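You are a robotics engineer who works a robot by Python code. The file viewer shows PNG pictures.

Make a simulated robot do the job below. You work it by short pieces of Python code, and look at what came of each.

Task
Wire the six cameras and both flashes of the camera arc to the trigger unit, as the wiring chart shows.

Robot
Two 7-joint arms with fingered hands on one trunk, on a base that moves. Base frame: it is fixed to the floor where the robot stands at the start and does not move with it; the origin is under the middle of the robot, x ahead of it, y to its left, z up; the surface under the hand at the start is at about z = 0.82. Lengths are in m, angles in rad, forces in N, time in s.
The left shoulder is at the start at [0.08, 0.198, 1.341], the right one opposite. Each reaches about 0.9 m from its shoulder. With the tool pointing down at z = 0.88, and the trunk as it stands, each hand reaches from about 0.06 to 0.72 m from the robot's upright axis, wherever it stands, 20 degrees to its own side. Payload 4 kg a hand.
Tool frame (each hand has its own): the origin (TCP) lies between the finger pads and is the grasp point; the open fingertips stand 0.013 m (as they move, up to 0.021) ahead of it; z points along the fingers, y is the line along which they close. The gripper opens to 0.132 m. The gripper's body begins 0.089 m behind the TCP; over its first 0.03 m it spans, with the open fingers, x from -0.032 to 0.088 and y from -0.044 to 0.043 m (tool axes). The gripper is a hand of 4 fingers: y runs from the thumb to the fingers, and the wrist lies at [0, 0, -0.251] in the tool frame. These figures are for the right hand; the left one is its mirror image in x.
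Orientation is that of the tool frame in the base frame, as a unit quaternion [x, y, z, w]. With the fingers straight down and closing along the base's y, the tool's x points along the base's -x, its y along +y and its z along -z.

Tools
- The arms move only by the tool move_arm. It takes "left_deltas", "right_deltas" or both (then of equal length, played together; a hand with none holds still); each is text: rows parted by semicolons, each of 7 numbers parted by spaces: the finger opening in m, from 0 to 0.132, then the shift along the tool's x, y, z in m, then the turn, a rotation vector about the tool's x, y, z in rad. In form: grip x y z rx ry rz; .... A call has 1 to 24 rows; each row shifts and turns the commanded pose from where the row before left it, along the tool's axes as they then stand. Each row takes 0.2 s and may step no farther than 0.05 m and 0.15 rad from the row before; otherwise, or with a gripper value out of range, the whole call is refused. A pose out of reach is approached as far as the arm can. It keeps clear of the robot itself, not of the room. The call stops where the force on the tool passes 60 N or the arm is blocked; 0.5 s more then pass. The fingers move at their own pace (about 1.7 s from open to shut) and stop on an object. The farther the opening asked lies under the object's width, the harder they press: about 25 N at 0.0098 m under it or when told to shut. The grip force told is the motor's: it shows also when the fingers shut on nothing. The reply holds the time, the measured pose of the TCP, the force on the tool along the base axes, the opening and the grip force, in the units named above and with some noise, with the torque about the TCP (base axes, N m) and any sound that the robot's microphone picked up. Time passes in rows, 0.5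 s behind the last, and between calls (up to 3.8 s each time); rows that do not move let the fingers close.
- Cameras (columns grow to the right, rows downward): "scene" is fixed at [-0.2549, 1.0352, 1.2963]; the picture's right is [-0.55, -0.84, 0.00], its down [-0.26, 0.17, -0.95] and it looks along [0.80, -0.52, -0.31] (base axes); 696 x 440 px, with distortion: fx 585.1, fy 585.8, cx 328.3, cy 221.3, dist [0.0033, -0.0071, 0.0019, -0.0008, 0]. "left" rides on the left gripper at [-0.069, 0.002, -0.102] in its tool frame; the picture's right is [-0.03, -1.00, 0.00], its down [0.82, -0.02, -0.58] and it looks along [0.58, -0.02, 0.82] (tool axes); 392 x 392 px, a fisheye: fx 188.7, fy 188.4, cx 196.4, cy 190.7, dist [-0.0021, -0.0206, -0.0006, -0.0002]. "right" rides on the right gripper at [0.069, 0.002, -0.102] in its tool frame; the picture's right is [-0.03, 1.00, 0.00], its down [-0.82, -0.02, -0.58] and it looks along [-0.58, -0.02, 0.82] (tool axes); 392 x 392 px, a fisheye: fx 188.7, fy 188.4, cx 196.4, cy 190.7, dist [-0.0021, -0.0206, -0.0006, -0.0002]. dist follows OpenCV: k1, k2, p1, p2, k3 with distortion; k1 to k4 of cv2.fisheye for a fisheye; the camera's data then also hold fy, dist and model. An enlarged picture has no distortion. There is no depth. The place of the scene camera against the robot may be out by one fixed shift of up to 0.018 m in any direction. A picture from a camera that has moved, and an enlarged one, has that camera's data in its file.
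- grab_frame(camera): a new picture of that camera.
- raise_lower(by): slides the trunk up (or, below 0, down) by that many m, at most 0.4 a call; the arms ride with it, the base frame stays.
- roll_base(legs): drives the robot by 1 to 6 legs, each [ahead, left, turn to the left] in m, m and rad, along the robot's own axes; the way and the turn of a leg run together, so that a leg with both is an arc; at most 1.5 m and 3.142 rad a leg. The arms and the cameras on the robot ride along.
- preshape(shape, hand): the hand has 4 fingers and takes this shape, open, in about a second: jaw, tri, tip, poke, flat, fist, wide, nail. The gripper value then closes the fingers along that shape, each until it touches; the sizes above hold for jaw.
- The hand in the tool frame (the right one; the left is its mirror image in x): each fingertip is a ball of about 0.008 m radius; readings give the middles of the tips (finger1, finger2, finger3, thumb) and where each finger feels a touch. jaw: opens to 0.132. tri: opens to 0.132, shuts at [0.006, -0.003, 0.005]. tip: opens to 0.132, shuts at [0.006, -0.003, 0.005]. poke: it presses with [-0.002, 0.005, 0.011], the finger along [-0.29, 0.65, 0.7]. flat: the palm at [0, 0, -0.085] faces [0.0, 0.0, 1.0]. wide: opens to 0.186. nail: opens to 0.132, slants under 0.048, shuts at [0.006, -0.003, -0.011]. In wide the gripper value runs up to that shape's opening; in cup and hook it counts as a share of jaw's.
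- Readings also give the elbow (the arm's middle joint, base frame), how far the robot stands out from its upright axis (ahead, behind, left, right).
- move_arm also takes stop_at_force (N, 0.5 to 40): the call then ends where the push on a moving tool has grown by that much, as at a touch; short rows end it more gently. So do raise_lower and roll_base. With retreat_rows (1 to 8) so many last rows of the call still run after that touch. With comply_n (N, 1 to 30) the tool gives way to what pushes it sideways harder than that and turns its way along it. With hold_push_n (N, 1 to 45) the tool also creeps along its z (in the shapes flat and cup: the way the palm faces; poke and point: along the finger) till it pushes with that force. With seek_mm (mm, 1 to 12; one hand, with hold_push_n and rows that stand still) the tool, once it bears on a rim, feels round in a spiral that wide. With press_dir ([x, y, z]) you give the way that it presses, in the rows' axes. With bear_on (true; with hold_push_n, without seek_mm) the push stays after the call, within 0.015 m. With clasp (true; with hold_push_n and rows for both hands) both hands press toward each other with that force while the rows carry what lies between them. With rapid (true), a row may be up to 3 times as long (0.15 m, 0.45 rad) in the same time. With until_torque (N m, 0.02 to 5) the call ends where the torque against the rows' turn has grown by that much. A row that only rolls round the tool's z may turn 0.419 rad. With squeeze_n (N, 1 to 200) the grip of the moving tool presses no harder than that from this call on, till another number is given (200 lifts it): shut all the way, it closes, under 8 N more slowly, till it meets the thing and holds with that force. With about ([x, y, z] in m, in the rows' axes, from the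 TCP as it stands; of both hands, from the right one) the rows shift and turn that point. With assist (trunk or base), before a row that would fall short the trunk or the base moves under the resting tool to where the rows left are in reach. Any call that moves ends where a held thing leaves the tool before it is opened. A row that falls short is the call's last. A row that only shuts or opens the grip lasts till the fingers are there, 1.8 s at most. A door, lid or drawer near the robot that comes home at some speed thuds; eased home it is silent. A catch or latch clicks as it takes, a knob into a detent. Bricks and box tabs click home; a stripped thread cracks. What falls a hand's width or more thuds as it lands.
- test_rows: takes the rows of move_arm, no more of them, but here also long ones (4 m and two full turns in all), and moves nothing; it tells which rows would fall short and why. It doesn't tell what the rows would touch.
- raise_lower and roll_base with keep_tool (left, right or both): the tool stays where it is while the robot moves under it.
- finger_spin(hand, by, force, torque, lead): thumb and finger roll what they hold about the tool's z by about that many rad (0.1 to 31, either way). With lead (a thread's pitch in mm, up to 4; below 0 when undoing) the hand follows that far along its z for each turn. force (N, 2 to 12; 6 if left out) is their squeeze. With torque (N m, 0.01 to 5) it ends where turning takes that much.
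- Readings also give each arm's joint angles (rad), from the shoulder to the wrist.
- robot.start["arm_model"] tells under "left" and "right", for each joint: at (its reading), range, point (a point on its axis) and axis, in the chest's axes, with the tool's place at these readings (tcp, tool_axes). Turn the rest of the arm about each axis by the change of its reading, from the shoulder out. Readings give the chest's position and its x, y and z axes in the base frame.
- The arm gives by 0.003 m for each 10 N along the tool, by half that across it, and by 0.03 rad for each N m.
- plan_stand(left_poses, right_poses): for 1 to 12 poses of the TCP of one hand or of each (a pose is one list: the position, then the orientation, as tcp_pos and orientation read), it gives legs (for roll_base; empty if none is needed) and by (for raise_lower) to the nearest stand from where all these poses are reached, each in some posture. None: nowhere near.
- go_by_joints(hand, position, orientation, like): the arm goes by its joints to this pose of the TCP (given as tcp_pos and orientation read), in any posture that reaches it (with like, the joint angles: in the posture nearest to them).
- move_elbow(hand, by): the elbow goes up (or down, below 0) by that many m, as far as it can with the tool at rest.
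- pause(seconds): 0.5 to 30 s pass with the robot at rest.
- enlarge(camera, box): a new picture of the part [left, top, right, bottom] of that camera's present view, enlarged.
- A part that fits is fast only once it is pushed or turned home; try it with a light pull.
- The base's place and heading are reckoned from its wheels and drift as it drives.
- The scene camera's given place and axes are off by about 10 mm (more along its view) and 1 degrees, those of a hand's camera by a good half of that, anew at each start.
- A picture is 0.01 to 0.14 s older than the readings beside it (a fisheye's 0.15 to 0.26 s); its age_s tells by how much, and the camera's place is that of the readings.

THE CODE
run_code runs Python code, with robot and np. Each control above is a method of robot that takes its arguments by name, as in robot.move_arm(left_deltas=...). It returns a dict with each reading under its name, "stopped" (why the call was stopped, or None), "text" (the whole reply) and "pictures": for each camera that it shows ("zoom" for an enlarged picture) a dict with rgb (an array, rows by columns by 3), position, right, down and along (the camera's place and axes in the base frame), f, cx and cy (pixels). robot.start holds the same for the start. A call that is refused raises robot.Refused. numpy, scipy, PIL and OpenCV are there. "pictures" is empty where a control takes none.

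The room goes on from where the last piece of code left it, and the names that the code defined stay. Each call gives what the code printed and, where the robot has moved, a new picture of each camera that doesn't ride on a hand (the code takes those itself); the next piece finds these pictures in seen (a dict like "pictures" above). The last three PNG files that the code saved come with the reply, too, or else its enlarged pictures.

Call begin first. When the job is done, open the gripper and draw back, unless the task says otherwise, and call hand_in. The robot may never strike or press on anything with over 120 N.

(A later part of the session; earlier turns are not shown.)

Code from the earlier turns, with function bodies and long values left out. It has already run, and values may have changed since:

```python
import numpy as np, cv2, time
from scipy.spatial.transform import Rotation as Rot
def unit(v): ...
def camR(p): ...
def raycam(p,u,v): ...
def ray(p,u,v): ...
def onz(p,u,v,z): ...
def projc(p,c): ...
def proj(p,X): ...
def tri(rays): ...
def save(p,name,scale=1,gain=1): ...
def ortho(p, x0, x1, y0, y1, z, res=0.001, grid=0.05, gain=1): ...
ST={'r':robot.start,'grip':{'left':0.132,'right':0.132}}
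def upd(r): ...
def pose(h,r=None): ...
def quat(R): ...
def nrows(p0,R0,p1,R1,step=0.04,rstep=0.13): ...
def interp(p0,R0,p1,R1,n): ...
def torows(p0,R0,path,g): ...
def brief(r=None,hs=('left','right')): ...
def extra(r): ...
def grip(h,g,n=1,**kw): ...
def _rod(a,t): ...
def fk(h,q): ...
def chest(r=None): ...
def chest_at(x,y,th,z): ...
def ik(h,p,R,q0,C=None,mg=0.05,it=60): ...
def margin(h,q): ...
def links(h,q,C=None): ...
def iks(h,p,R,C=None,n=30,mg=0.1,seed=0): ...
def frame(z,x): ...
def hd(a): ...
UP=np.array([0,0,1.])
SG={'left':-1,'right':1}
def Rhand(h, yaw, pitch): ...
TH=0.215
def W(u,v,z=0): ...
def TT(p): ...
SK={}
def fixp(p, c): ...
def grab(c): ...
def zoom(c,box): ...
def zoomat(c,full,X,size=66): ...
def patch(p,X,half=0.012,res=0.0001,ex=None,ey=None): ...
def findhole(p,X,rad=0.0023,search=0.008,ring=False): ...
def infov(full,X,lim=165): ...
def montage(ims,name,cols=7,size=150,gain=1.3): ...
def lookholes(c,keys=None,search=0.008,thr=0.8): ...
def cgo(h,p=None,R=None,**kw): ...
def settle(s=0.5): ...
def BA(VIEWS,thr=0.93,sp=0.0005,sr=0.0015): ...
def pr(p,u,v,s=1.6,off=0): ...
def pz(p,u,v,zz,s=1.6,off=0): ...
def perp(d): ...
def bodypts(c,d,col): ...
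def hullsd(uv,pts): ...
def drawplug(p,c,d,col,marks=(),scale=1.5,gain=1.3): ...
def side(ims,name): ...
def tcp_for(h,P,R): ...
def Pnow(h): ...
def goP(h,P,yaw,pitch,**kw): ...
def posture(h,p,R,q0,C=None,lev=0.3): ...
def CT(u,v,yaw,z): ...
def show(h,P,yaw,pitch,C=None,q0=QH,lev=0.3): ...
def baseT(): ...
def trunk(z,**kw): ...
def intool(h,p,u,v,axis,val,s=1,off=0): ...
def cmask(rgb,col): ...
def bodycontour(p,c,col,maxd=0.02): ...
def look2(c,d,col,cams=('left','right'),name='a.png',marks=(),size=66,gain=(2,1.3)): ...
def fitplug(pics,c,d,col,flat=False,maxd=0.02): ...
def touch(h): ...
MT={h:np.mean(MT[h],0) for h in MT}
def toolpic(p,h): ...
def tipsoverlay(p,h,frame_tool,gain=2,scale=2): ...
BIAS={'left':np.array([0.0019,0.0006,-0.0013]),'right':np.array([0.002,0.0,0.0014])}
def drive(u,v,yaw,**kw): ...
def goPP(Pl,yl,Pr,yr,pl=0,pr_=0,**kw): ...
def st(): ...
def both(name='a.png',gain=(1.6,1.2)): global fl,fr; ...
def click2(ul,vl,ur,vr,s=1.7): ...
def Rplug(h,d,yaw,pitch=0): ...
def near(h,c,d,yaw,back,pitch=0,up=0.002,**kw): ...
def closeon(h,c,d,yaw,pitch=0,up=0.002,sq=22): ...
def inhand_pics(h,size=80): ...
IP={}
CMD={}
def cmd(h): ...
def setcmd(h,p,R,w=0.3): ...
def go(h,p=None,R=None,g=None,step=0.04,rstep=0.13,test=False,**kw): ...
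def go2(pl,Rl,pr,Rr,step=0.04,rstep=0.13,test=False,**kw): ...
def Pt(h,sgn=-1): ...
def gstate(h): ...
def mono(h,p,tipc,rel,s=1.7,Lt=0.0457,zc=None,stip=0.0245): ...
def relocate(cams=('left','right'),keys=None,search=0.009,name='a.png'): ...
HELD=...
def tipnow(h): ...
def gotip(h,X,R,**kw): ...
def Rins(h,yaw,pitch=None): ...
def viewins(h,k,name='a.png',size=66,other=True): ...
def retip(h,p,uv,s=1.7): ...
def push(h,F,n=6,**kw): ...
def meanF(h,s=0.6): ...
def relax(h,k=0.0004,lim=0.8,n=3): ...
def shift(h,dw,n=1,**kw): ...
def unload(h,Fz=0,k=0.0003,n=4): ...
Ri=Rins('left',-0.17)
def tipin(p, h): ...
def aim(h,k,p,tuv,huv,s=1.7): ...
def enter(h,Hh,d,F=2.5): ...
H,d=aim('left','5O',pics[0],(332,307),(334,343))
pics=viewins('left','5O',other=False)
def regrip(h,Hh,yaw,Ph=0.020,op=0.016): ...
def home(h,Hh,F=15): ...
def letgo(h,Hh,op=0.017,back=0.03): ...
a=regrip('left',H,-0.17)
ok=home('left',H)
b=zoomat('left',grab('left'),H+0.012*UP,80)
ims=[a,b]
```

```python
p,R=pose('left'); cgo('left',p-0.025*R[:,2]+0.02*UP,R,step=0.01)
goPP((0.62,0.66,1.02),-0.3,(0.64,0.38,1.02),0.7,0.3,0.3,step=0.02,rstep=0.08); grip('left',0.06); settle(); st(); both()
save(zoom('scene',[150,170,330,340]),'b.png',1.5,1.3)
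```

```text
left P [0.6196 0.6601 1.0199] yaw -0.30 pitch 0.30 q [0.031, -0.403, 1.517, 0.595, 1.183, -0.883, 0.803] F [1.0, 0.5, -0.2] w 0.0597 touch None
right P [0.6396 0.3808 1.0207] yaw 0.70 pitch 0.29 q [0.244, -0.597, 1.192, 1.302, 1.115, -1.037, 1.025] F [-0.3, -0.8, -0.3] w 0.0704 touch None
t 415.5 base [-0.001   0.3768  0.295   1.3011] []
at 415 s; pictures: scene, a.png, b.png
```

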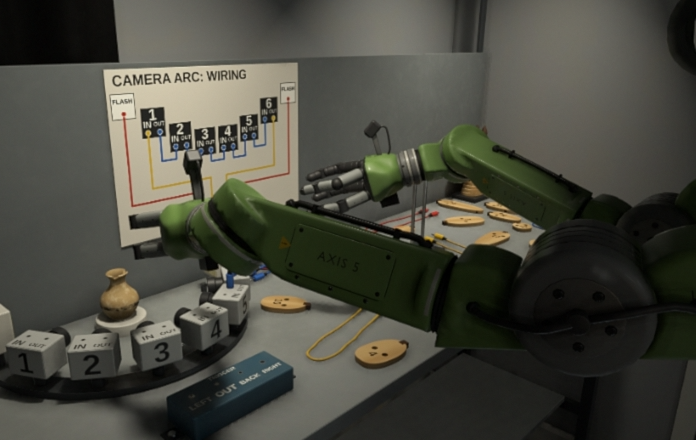

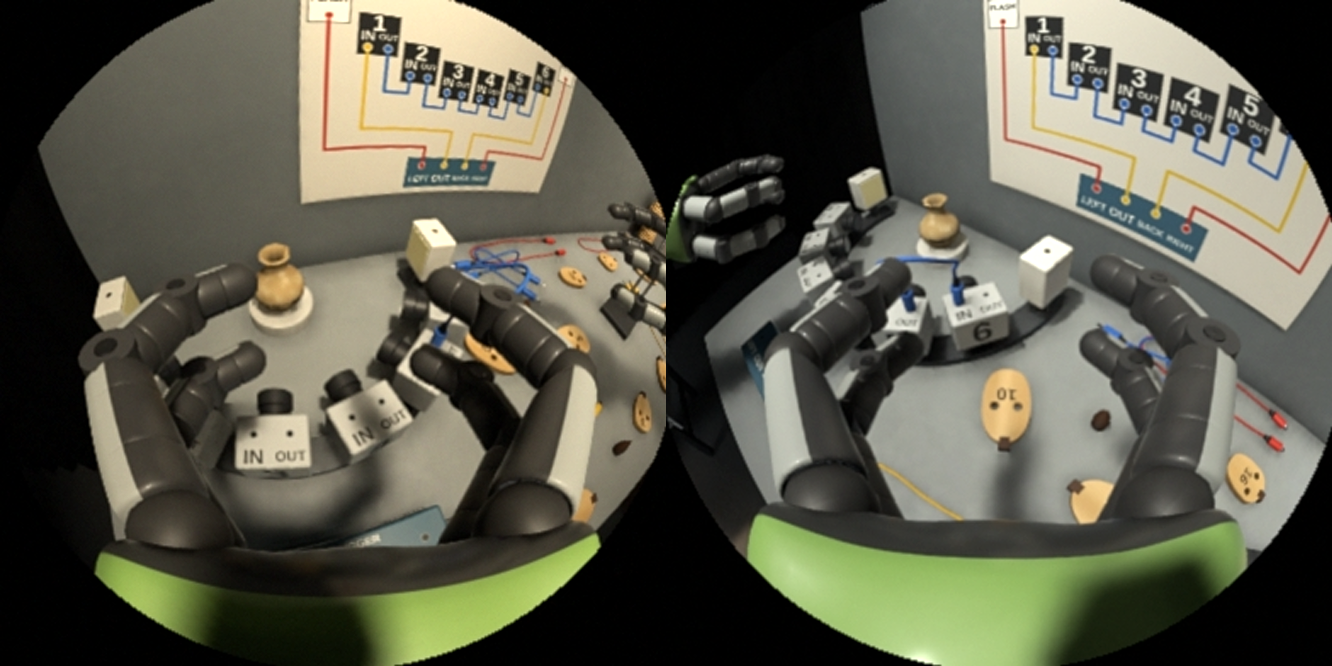

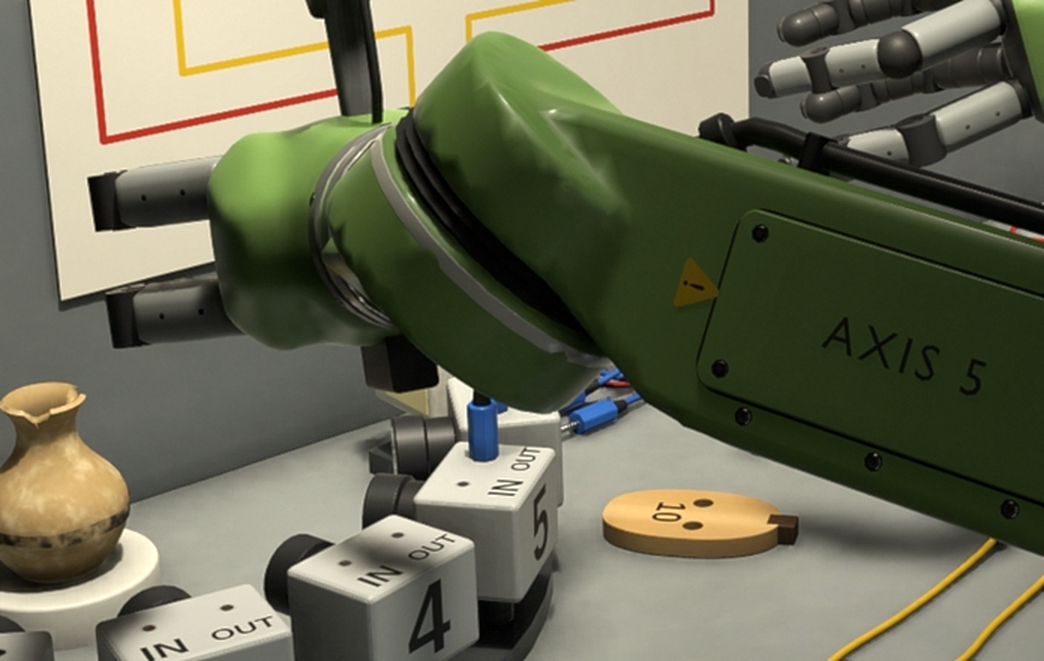

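```python
goPP((0.64,0.72,1.10),-0.2,(0.68,0.36,1.08),0.6,0.5,0.8); st()
drive(0.11,0.42,0.4)
goP('right',(0.76,0.33,1.02),0.3,1.05); grip('right',0.10); settle(); st()
fr=grab('right'); z=zoomat('right',fr,W(0.79,0.35,0.825),140)
side([drawplug(fr,None,None,'b',scale=1.7),drawplug(z,None,None,'b',scale=2,gain=1.2)],'a.png')
def topT(p,u0,u1,v0,v1,zz=0.826,res=0.0003,grid=0.02,gain=1.2):
    us=np.arange(u1,u0,-res); vs=np.arange(v1,v0,-res)
    X=us[:,None,None]*hd(TH)+vs[None,:,None]*hd(TH+np.pi/2)+zz*UP
    uv=proj(p,X).astype(np.float32); im=np.clip(cv2.remap(p['rgb'],uv[...,0],uv[...,1],cv2.INTER_CUBIC)*float(gain),0,255).astype(np.uint8); ov=im.copy()
    U=np.arange(np.ceil(u0/grid)*grid,u1,grid); V=np.arange(np.ceil(v0/grid)*grid,v1,grid)
    for x in U: r=int(round((u1-x)/res)); cv2.line(ov,(0,r),(im.shape[1],r),(0,255,255),1)
    for y in V: c=int(round((v1-y)/res)); cv2.line(ov,(c,0),(c,im.shape[0]),(0,255,255),1)
    im=cv2.addWeighted(im,0.8,ov,0.2,0)
    for x in U: cv2.putText(im,'%.2f'%x,(0,int(round((u1-x)/res))-2),0,0.4,(0,0,0),1,cv2.LINE_AA)
    for y in V: cv2.putText(im,'%.2f'%y,(int(round((v1-y)/res))+1,im.shape[0]-4),0,0.4,(0,0,0),1,cv2.LINE_AA)
    return im
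save(topT(z,0.68,0.90,0.22,0.48),'b.png')
```

```text
left P [0.6387 0.7204 1.1001] yaw -0.20 pitch 0.50 q [0.077, -0.079, 1.426, 0.637, 0.925, -1.255, 1.312] F [-0.6, 0.5, -0.4] w 0.0597 touch None
right P [0.6789 0.362  1.0797] yaw 0.60 pitch 0.80 q [0.164, -0.173, 1.407, 0.918, 0.853, -1.731, 1.712] F [-0.3, 0.3, -0.6] w 0.0704 touch None
t 417.5 base [-0.001   0.3768  0.295   1.3147] []
base [0.1115 0.4245 0.403  1.3171]
left P [0.7097 0.8299 1.1007] yaw -0.10 pitch 0.50 q [0.077, -0.061, 1.442, 0.627, 0.925, -1.279, 1.337] F [-0.7, -0.4, 0.6] w 0.0597 touch None
right P [0.7602 0.329  1.0204] yaw 0.31 pitch 1.05 q [0.349, -0.312, 1.491, 0.944, 0.771, -1.969, 2.005] F [0.4, 0.2, -0.9] w 0.0994 touch None
t 422.9 base [0.1115 0.4245 0.403  1.3021] []
at 423 s; pictures: scene, a.png, b.png
```

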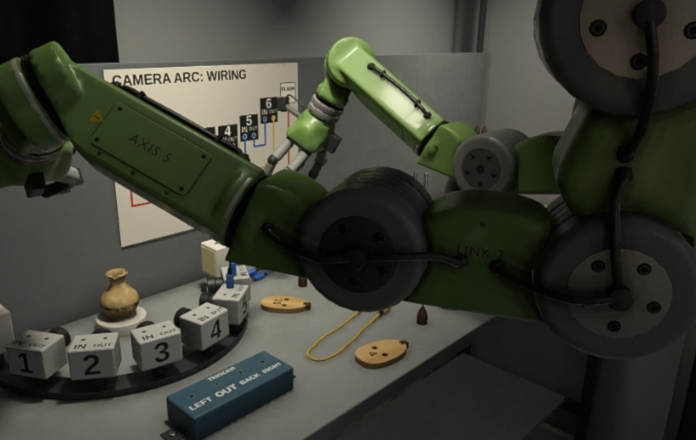

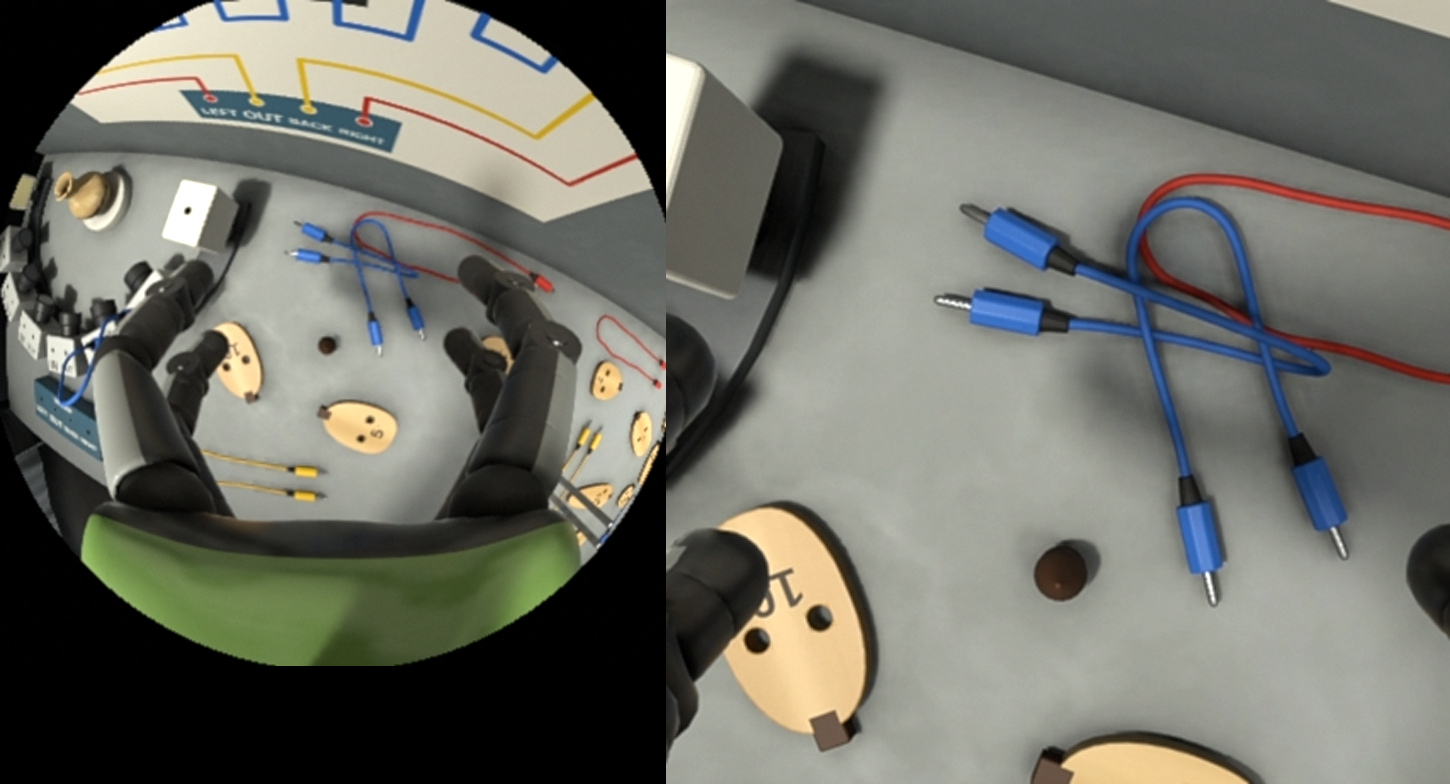

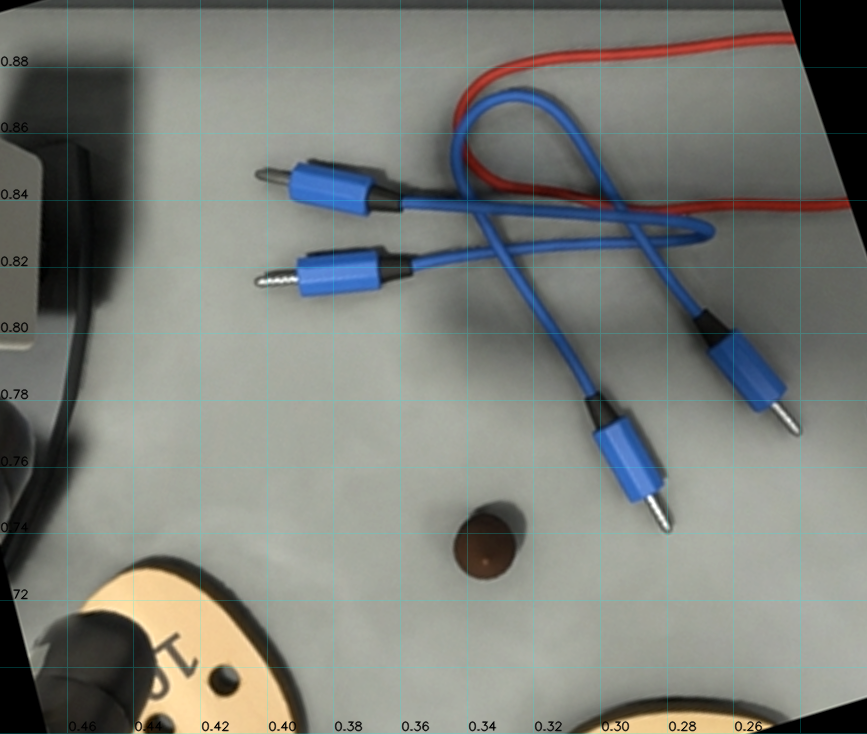

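```python
def lookflat(h,c,d,col,name='a.png',size=66,marks=()):
    z=zoomat(h,grab(h),c,size); out=fitplug([z],c,d,col,flat=True,maxd=0.012)
    if out is None: save(drawplug(z,None,None,col,[c]),name); raise RuntimeError('no plug')
    save(drawplug(z,out[0],out[1],col,marks,gain=1.5),name); print('plug',TT(out[0]),TT(out[1]),'res %.2f'%out[2]); return out[0],out[1]
def Rpick(h,d): return Rhand(h,np.arctan2(-d[1],-d[0]),np.pi/2)
def above(h,c,d,zz,up=0.004,lat=0.0,**kw):
    R=Rpick(h,d); P=c-up*d+lat*R[:,1]; P[2]=zz; cgo(h,tcp_for(h,P,R),R,**kw); return R
cY,dY=lookflat('right',W(0.789,0.256,0.827),W(-0.78,-0.62),'b',name='b.png')
grip('right',0.018)
R=Rpick('right',dY); show('right',tuple(TT(cY)+[0,0,0.003]),np.arctan2(-dY[1],-dY[0])-TH,np.pi/2,q0=ST['r']['right_joint angles'],lev=0)
above('right',cY-0.02*hd(TH),dY,0.93,step=0.025,rstep=0.1); above('right',cY,dY,0.885,step=0.01,stop_at_force=4); settle(); st()
cY,dY=lookflat('right',cY,dY,'b'); both('c.png')
```

```text
plug [0.7889 0.2562 0.8267] [-0.7695 -0.6386  0.    ] res 0.17
right (np.float64(0.7889478396277743), np.float64(0.25620774088580356), np.float64(0.8297)) 0.69 q [ 0.41  0.42  0.7   0.45  0.62 -1.92  1.49] err 0.0000 mg 0.42 elbow [0.5  0.27 1.11] wrist [0.8  0.27 1.07]
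left P [0.7098 0.8295 1.1007] yaw -0.10 pitch 0.50 q [0.079, -0.065, 1.443, 0.628, 0.925, -1.281, 1.337] F [1.7, -0.7, 0.3] w 0.0597 touch None
right P [0.7915 0.2589 0.8853] yaw -2.12 pitch 1.57 q [0.414, 0.389, 0.894, 0.396, 0.702, -2.068, 1.564] F [-0.8, 0.3, -0.1] w 0.0177 touch None
t 430.4 base [0.1115 0.4245 0.403  1.3021] []
plug [0.7893 0.2559 0.8267] [-0.7628 -0.6466  0.    ] res 0.09
at 430 s; pictures: scene, b.png, a.png, c.png
```

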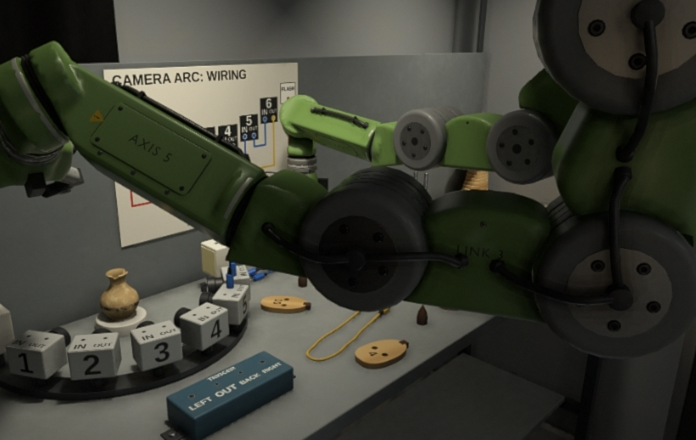

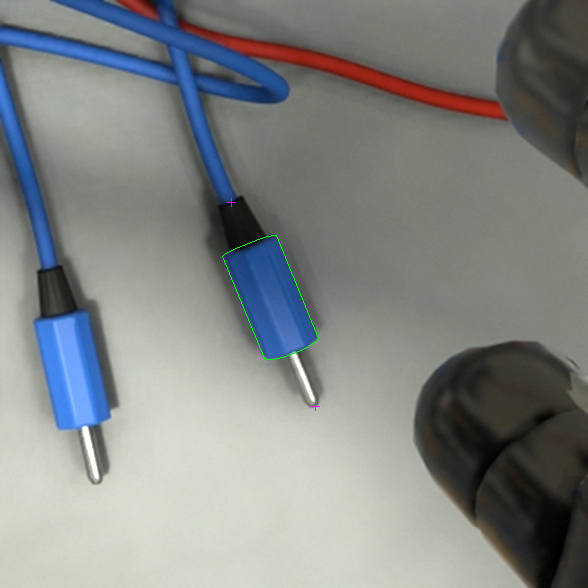

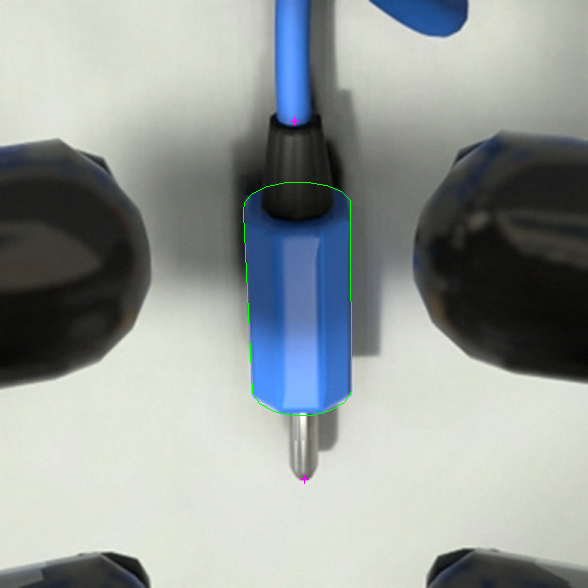

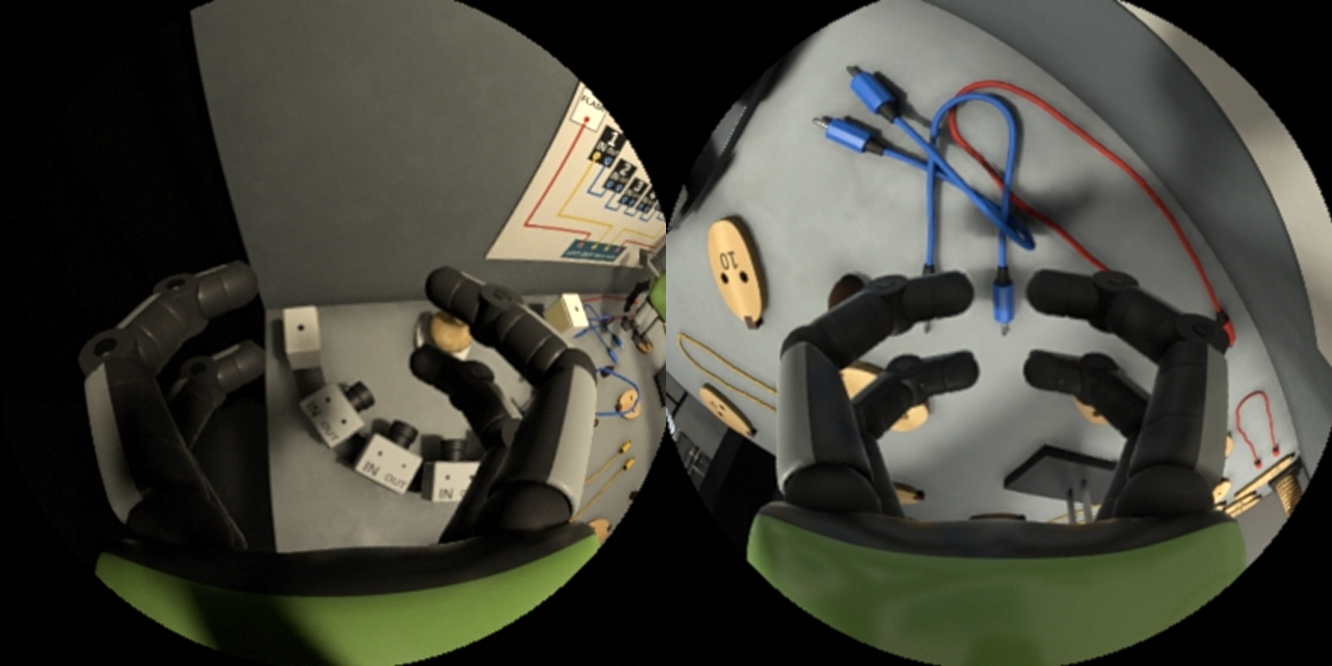

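```python
def setshape(h,sh,g):
    upd(robot.preshape(shape=sh,hand=h)); ST['grip'][h]=0.132; grip(h,g); ST[h+'shape']=sh
def down(h,zmin=0.815,F=2.5,tipz=0.0):
    pc,Rc=cmd(h); Pz=Pnow(h)[2]-tipz
    if Pz>0.848: go(h,pc-(Pz-0.845)*UP,Rc,step=0.012,stop_at_force=5)
    pc,Rc=cmd(h); Pz=Pnow(h)[2]-tipz
    go(h,pc-(Pz-0.821)*UP,Rc,step=0.0015,stop_at_force=F); print('P z %.4f'%(Pnow(h)[2]-tipz),ST['r'].get(h+'_touch'))
def dragplug(h,c,d,dxy,pair=-1,dyaw=0,up=0.002,lift=0.008):
    # tip shape: pinch on the table, move by dxy, set down
    R=Rpick(h,d); off=np.array([pair*SG[h]*0.018,0,0.005])+BIAS[h]; P=c-up*d; P[2]=0.86
    cgo(h,P-R@off,R,step=0.015); down(h,tipz=0.0142)
    grip(h,0.0,n=3,squeeze_n=10,hold_push_n=2); CMD.pop(h,None); print(ST['r'].get(h+'_touch'))
    p,R=pose(h); go(h,p+lift*UP,R,step=0.004); p,R=cmd(h); Pw=p+R@off; R2=_rod([0,0,1],dyaw)@R
    go(h,Pw+np.array(dxy)-R2@off,R2,step=0.008,rstep=0.06,stop_at_force=6); print(ST['r'].get(h+'_touch'))
    p,R=pose(h); go(h,p-(lift+0.001)*UP,R,step=0.0015,stop_at_force=2)
    grip(h,0.022,n=2); p,R=pose(h); CMD.pop(h,None); go(h,p+0.05*UP,R,step=0.01); settle()
    return c+np.array(dxy),_rod([0,0,1],dyaw)@d
p,R=cmd('right'); cgo('right',p+0.02*UP+0.03*dY,R,step=0.015)
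setshape('right','tip',0.021)
cY,dY=dragplug('right',cY,dY,W(-0.036,-0.042),pair=1); st(); both('c.png')
```

```text
STOP stopped in row 13 (right hand): the force on the tool changed by as much as was asked; the commanded pose now lies on the row's line, as far along as the tool got
P z 0.8276 None
[[0.0175, 0.0053, 0.0057], None, None, [0.0191, -0.0046, 0.0059]]
[[0.0184, 0.0057, 0.006], None, None, [0.0194, -0.0053, 0.0072]]
STOP stopped in row 7 (right hand): the force on the tool changed by as much as was asked; the commanded pose now lies on the row's line, as far along as the tool got
left P [0.7098 0.8294 1.1007] yaw -0.10 pitch 0.50 q [0.077, -0.054, 1.45, 0.625, 0.927, -1.292, 1.347] F [-0.7, -0.6, 0.4] w 0.0597 touch None
right P [0.7276 0.1918 0.8925] yaw -2.90 pitch 1.57 q [0.555, 0.038, 1.218, 0.518, 0.789, -2.217, 1.503] F [0.7, 0.0, -0.5] w 0.0215 touch None
t 451.5 base [0.1115 0.4245 0.403  1.2949] []
at 452 s; pictures: scene, c.png
```

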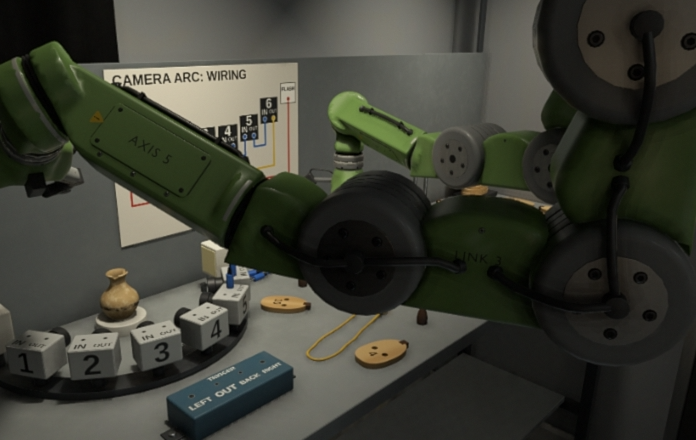

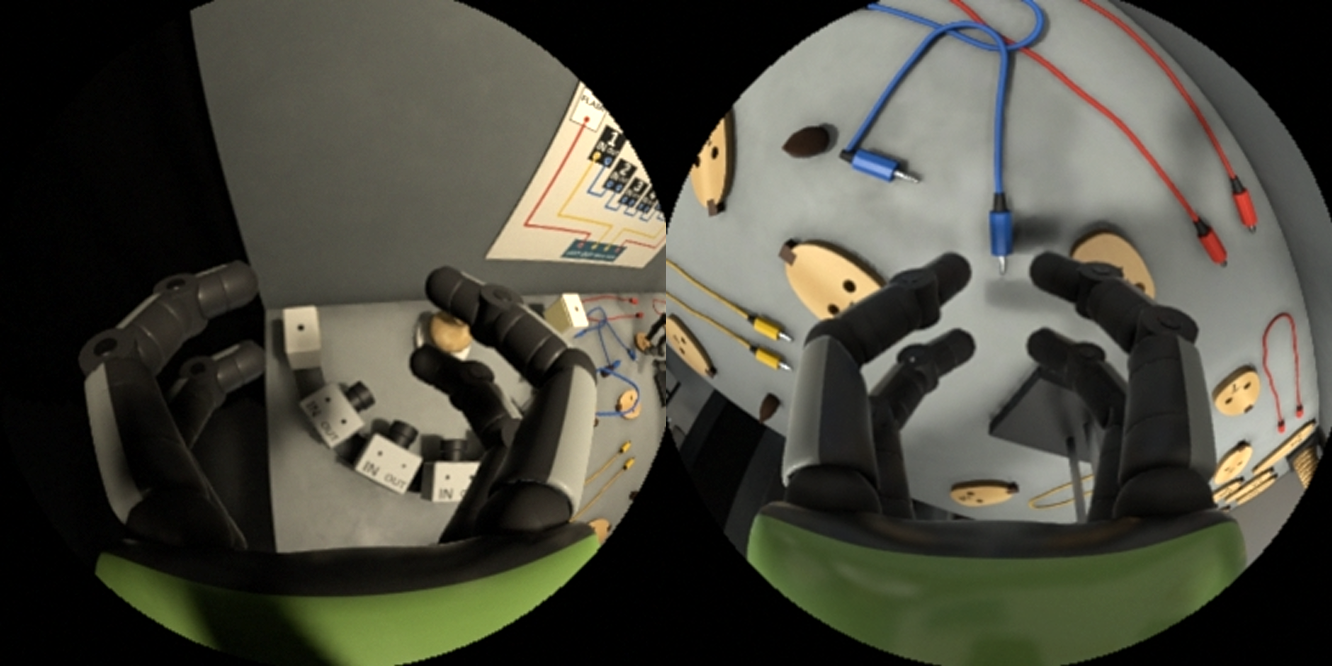

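```python
cY,dY=lookflat('right',cY,dY,'b')
save(topT(fr,0.60,0.90,0.04,0.42,res=0.0005),'b.png')
```

```text
plug [0.7533 0.2137 0.8267] [-0.7511 -0.6602  0.    ] res 0.07
at 452 s; pictures: a.png, b.png
```

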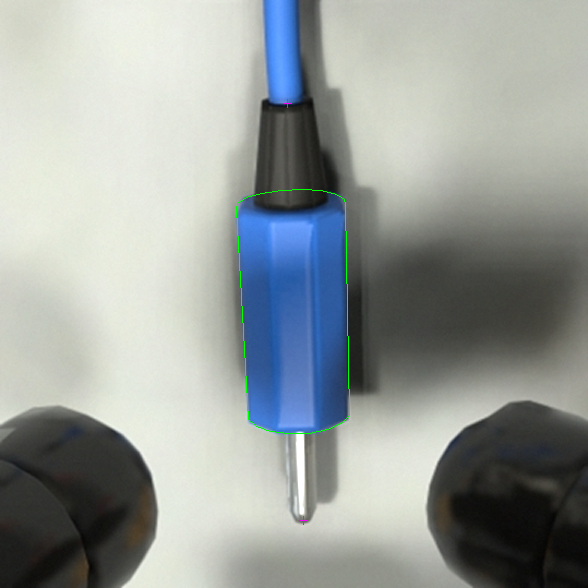

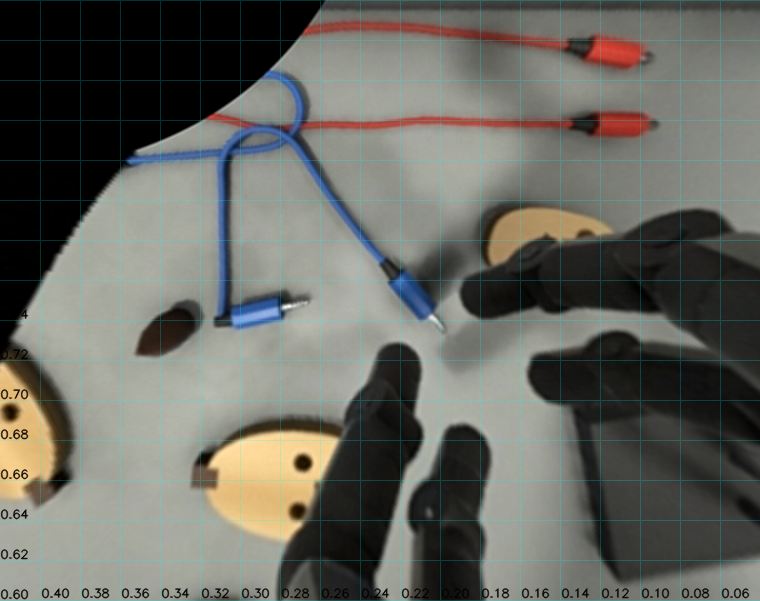

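```python
cY,dY=dragplug('right',cY,dY,W(-0.05,-0.010),pair=-1,dyaw=-0.65)
p,R=cmd('right'); cgo('right',p+0.035*UP+W(0,0.03),R)
setshape('right','nail',0.02)
above('right',cY,dY,0.885,step=0.015); settle()
cY,dY=lookflat('right',cY,dY,'b'); both('c.png'); save(topT(fr,0.60,0.90,0.04,0.42,res=0.0005),'b.png'); st()
```

```text
STOP stopped in row 13 (right hand): the force on the tool changed by as much as was asked; the commanded pose now lies on the row's line, as far along as the tool got
P z 0.8282 [None, None, [-0.0202, -0.0184, 0.0155], None]
[None, [-0.0178, 0.0035, 0.0059], [-0.0192, -0.0061, 0.008], None]
[None, [-0.0192, 0.0056, 0.0125], [-0.0187, -0.0048, 0.012], None]
STOP stopped in row 5 (right hand): the force on the tool changed by as much as was asked; the commanded pose now lies on the row's line, as far along as the tool got
plug [0.7037 0.2048 0.8267] [-0.9978 -0.0663  0.    ] res 0.07
left P [0.7106 0.8294 1.1007] yaw -0.10 pitch 0.50 q [0.077, -0.054, 1.45, 0.623, 0.927, -1.292, 1.347] F [0.1, -0.1, 0.5] w 0.0597 touch None
right P [0.7074 0.203  0.885 ] yaw -0.86 pitch 1.57 q [0.552, -0.07, 1.377, 0.414, 0.731, -2.129, 2.084] F [0.4, 0.7, 0.1] w 0.0199 touch None
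t 473.6 base [0.1115 0.4245 0.403  1.2959] []
at 474 s; pictures: scene, a.png, c.png, b.png
```

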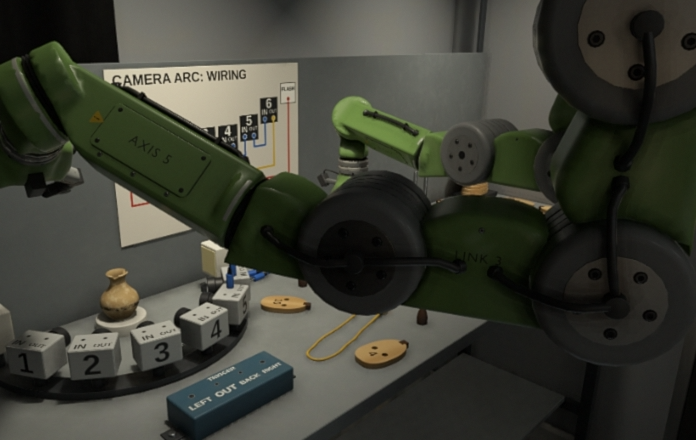

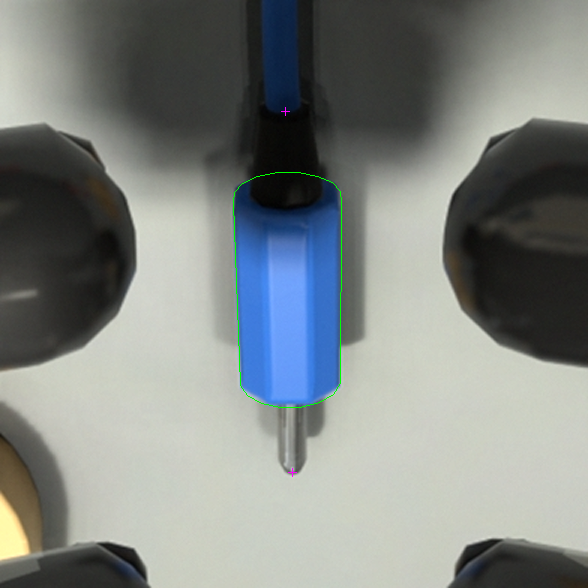

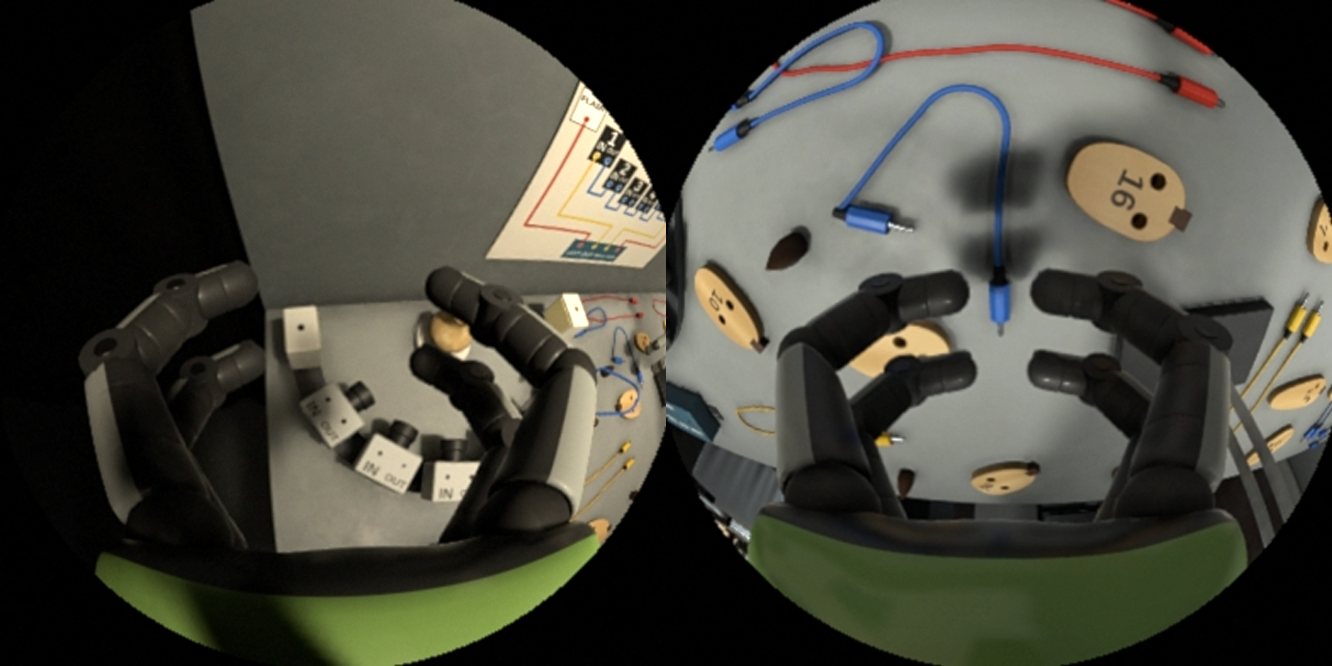

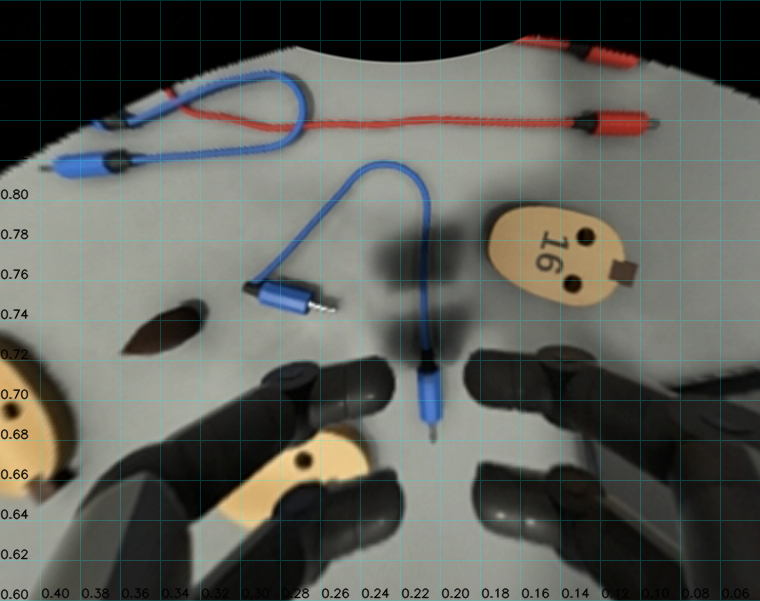

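```python
def pick(h,c,d,up=0.003,sq=18,lat=0.0):
    above(h,c,d,0.856,up=up,lat=lat,step=0.012); down(h)
    grip(h,ST['grip'][h],n=2,hold_push_n=3); print('P z %.4f'%Pnow(h)[2],ST['r'].get(h+'_touch'))
    grip(h,0.0,n=3,squeeze_n=6,hold_push_n=3); gstate(h)
    grip(h,0.0,n=3,squeeze_n=sq,hold_push_n=3); gstate(h); CMD.pop(h,None)
    p,R=pose(h); go(h,p+0.016*UP,R,step=0.004); gstate(h); settle(1); gstate(h)
pick('right',cY,dY)
a=zoomat('right',grab('right'),Pnow('right'),80); save(drawplug(a,None,None,'b',[Pnow('right')],gain=1.8,scale=1.7),'a.png')
```

```text
STOP stopped in row 17 (right hand): the force on the tool changed by as much as was asked; the commanded pose now lies on the row's line, as far along as the tool got
P z 0.8244 [None, None, None, [0.0179, -0.0185, -0.0031]]
P z 0.8242 [[0.018, 0.0172, -0.003], [-0.0189, 0.0155, -0.0021], [-0.0184, -0.0184, -0.0029], [0.0184, -0.0179, -0.0037]]
right grip: ahead of pads 2.1 mm, skew -0.7, z -8.8, x -17.9, halfgap 13.2, gf 0 Q [0.0177, 0.0069, -0.0029] [0.0176, -0.0086, -0.004]
right grip: ahead of pads 0.4 mm, skew -1.3, z -11.6, x -18.0, halfgap 11.1, gf 18 Q [0.0185, 0.006, -0.0034] [0.0175, -0.0077, -0.0032]
right grip: ahead of pads -0.3 mm, skew -0.1, z -12.3, x -18.8, halfgap 11.1, gf 18 Q None None
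right grip: ahead of pads -0.2 mm, skew -1.2, z -12.2, x -18.6, halfgap 11.1, gf 18 Q None None
at 486 s; pictures: scene, a.png
```

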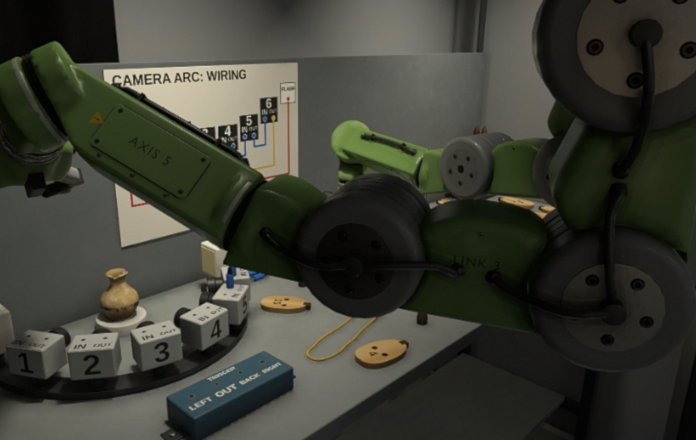

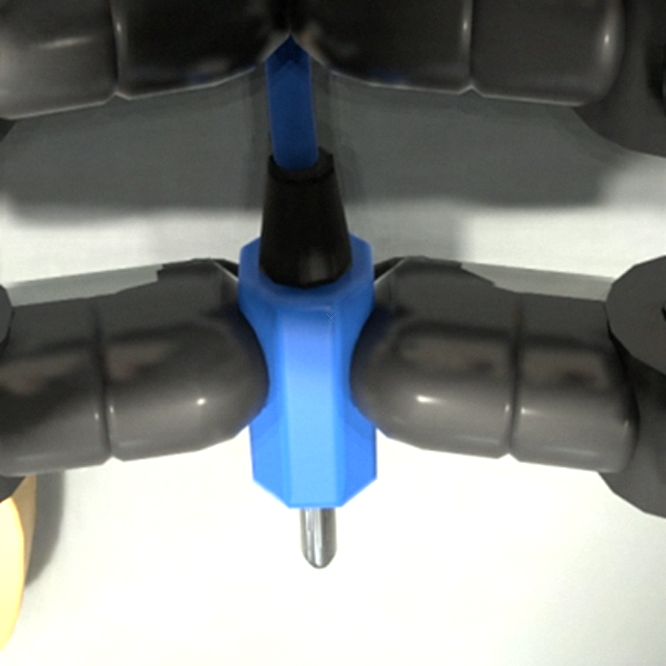

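```python
p,R=cmd('right'); cgo('right',p+0.08*UP+W(0.01,0.03),R,step=0.015); gstate('right')
goP('right',(0.72,0.27,1.0),0.2,1.35,step=0.015,rstep=0.06); gstate('right')
trunk(1.39); st()
goP('right',(0.76,0.29,1.13),0.35,0.9,step=0.015,rstep=0.06); gstate('right'); settle(); both()
```

```text
right grip: ahead of pads 0.0 mm, skew 0.2, z -12.0, x -19.0, halfgap 11.1, gf 18 Q None None
right grip: ahead of pads 0.0 mm, skew -0.4, z -12.0, x -18.4, halfgap 11.1, gf 18 Q None None
left P [0.7119 0.8303 1.2113] yaw -0.09 pitch 0.50 q [0.079, -0.037, 1.539, 0.525, 0.929, -1.302, 1.356] F [0.6, 0.0, 0.8] w 0.0597 touch None
right P [0.7215 0.2692 1.11  ] yaw 0.24 pitch 1.35 q [0.438, -0.211, 1.674, 0.602, 0.93, -2.342, 2.231] F [0.5, 0.3, -1.0] w 0.0012 touch [None, [-0.0186, 0.0059, -0.0119], [-0.0181, -0.0065, -0.0125], None]
t 491.4 base [0.1115 0.4245 0.403  1.3856] []
right grip: ahead of pads 0.5 mm, skew -0.1, z -11.5, x -18.5, halfgap 11.1, gf 18 Q None None
at 495 s; pictures: scene, a.png
```

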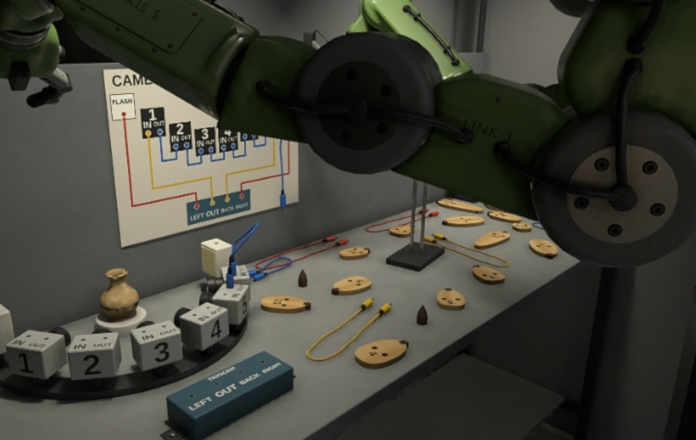

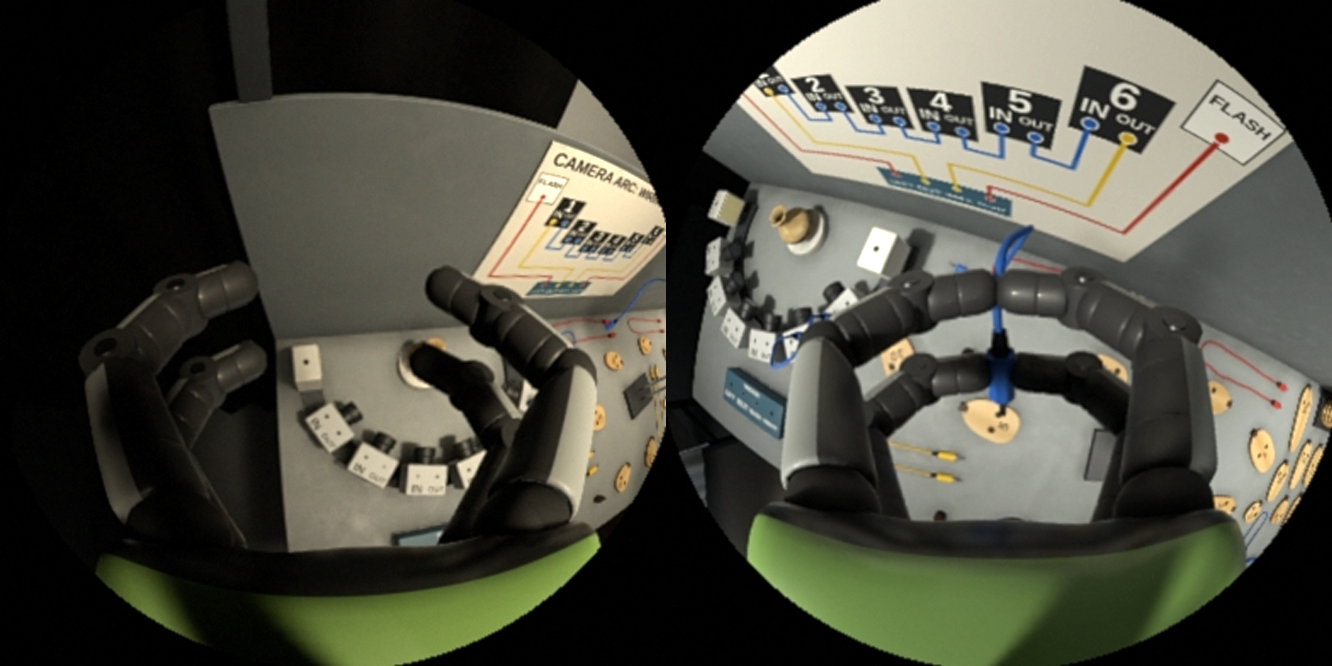

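```python
drive(-0.04,0.58,0.0); st()
goP('left',(0.62,0.80,1.10),-0.5,0.2,step=0.03)
goP('right',(0.62,0.42,1.14),0.5,0.4,step=0.02,rstep=0.07); gstate('right')
goP('right',(0.68,0.58,1.125),0.55,0.0,step=0.02,rstep=0.07); gstate('right')
grip('left',0.03)
goP('left',(0.625,0.70,1.01),-0.7,0.0,step=0.025); settle(1.5); st(); both()
```

```text
base [-0.0448  0.58   -0.001   1.3667]
left P [0.6695 0.7183 1.2113] yaw -0.50 pitch 0.50 q [0.079, -0.014, 1.639, 0.401, 0.927, -1.3, 1.354] F [-0.9, 0.0, -0.5] w 0.0597 touch None
right P [0.5031 0.2027 1.1308] yaw -0.05 pitch 0.90 q [0.49, -0.4, 1.553, 1.066, 0.899, -1.944, 1.857] F [-0.7, 0.3, -0.3] w 0.001 touch [None, [-0.0176, 0.0063, -0.0123], [-0.0178, -0.0064, -0.0121], None]
t 497.8 base [-0.0448  0.58   -0.001   1.3667] []
right grip: ahead of pads -0.3 mm, skew -0.3, z -12.2, x -17.8, halfgap 11.1, gf 18 Q None None
right grip: ahead of pads 0.1 mm, skew 0.3, z -11.9, x -17.8, halfgap 11.1, gf 18 Q None None
left P [0.6231 0.7016 1.0106] yaw -0.70 pitch 0.00 q [0.187, -0.183, 0.958, 0.634, 1.984, -1.051, 0.07] F [-0.3, -0.3, 0.1] w 0.0306 touch None
right P [0.6794 0.5797 1.124 ] yaw 0.55 pitch 0.00 q [-0.155, -0.051, 0.794, 1.045, 1.222, -0.524, 0.656] F [-0.6, -0.6, -1.2] w 0.0005 touch [None, [-0.0173, 0.0053, -0.0117], [-0.0173, -0.0052, -0.0125], None]
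t 511.4 base [-0.0448  0.58   -0.001   1.3791] []
at 512 s; pictures: scene, a.png
```

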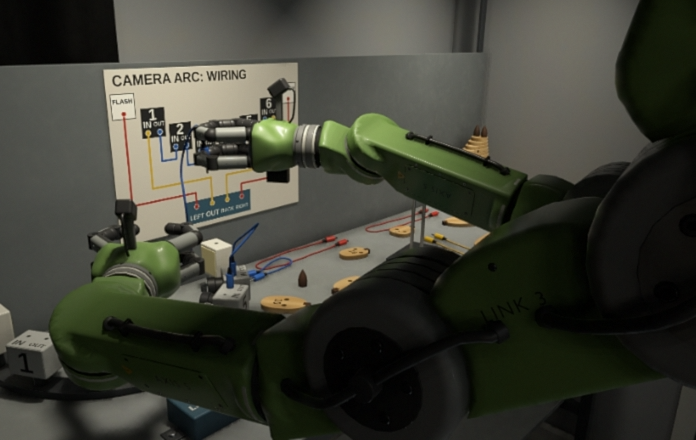

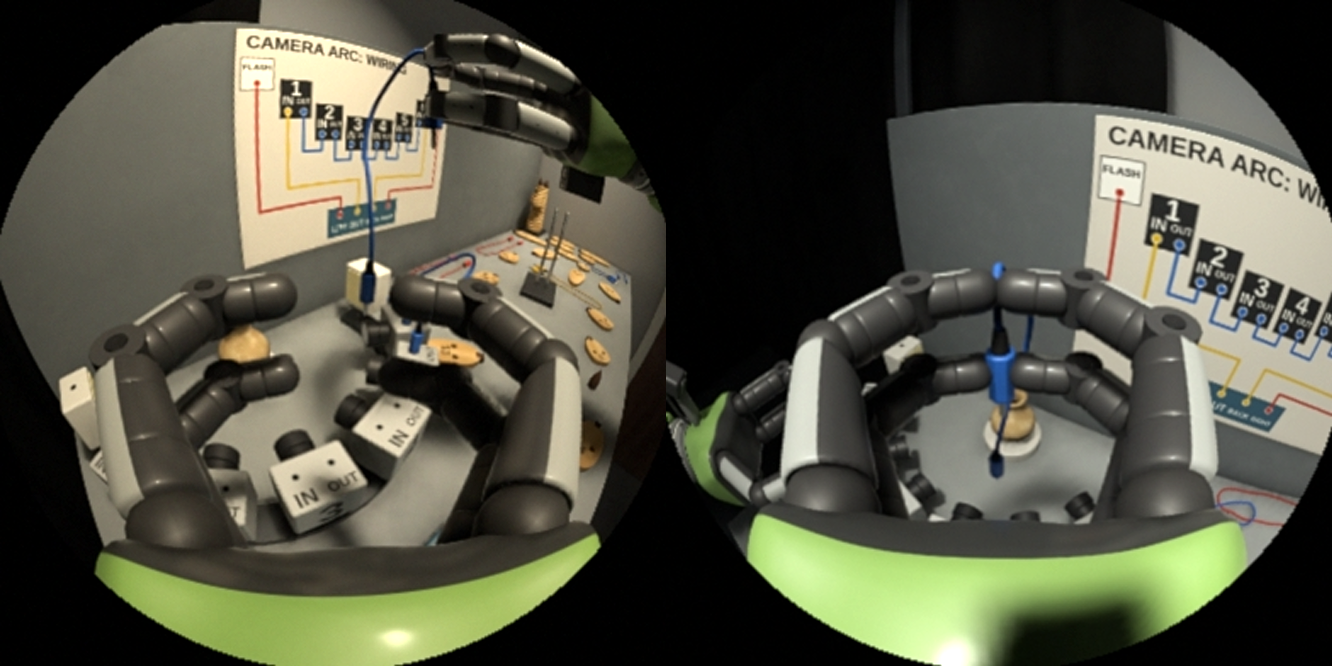

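```python
def takeair(h,c,d,col,yaw,up=0.004,sq=18,name='a.png'):
    c,d=look2(c,d,col,name=name)
    near(h,c,d,yaw,0.05,up=up); near(h,c,d,yaw,0.02,up=up)
    for i in range(5):
        settle(0.7); c_,d_=look2(c,d,col,marks=[Pnow(h)],name=name); mv=np.linalg.norm(c_-c); c,d=c_,d_
        if i>0 and mv<0.0008: break
    R=near(h,c,d,yaw,0.0,up=up,step=0.006); print('err',R.T@(c-up*d-Pnow(h))*1000)
    grip(h,0.0,n=3,squeeze_n=4); a=gstate(h)
    if a is None or abs(a)>0.002: return False
    grip(h,0.0,n=2,squeeze_n=10); gstate(h); grip(h,0.0,n=2,squeeze_n=sq); settle(); a=gstate(h)
    return a is not None and abs(a)<0.0015
def showhand(h,name,size=80,gain=1.8):
    IP[h]=inhand_pics(h,size); side([drawplug(p,None,None,'b',[],gain=gain,scale=1.7) for p in IP[h]],name)
showhand('right','b.png')
B0=click2(368,287,996,468)
print(takeair('left',B0,-UP,'b',-0.7))
showhand('left','c.png')
```

```text
click [0.7011 0.6021 0.9853] [0.0009 0.0009]
plug [0.7017 0.6018 0.9857] [-0.001  -0.0017 -1.    ] res 0.34 (2, 0.42)
plug [0.7018 0.6017 0.9854] [-0.0107 -0.0066 -0.9999] res 0.27 (2, 0.4)
plug [0.7018 0.6017 0.9855] [-0.0092 -0.0058 -0.9999] res 0.28 (2, 0.35)
err [ 0.9155  0.3381 -0.2582]
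left grip: ahead of pads -0.7 mm, skew -0.5, z -11.4, x 18.8, halfgap 12.3, gf 4 Q None None
left grip: ahead of pads 0.6 mm, skew 0.9, z -10.7, x 18.3, halfgap 11.7, gf 10 Q None None
left grip: ahead of pads 0.0 mm, skew 0.0, z -12.1, x 18.8, halfgap 10.4, gf 18 Q None None
True
at 539 s; pictures: scene, b.png, a.png, c.png
```

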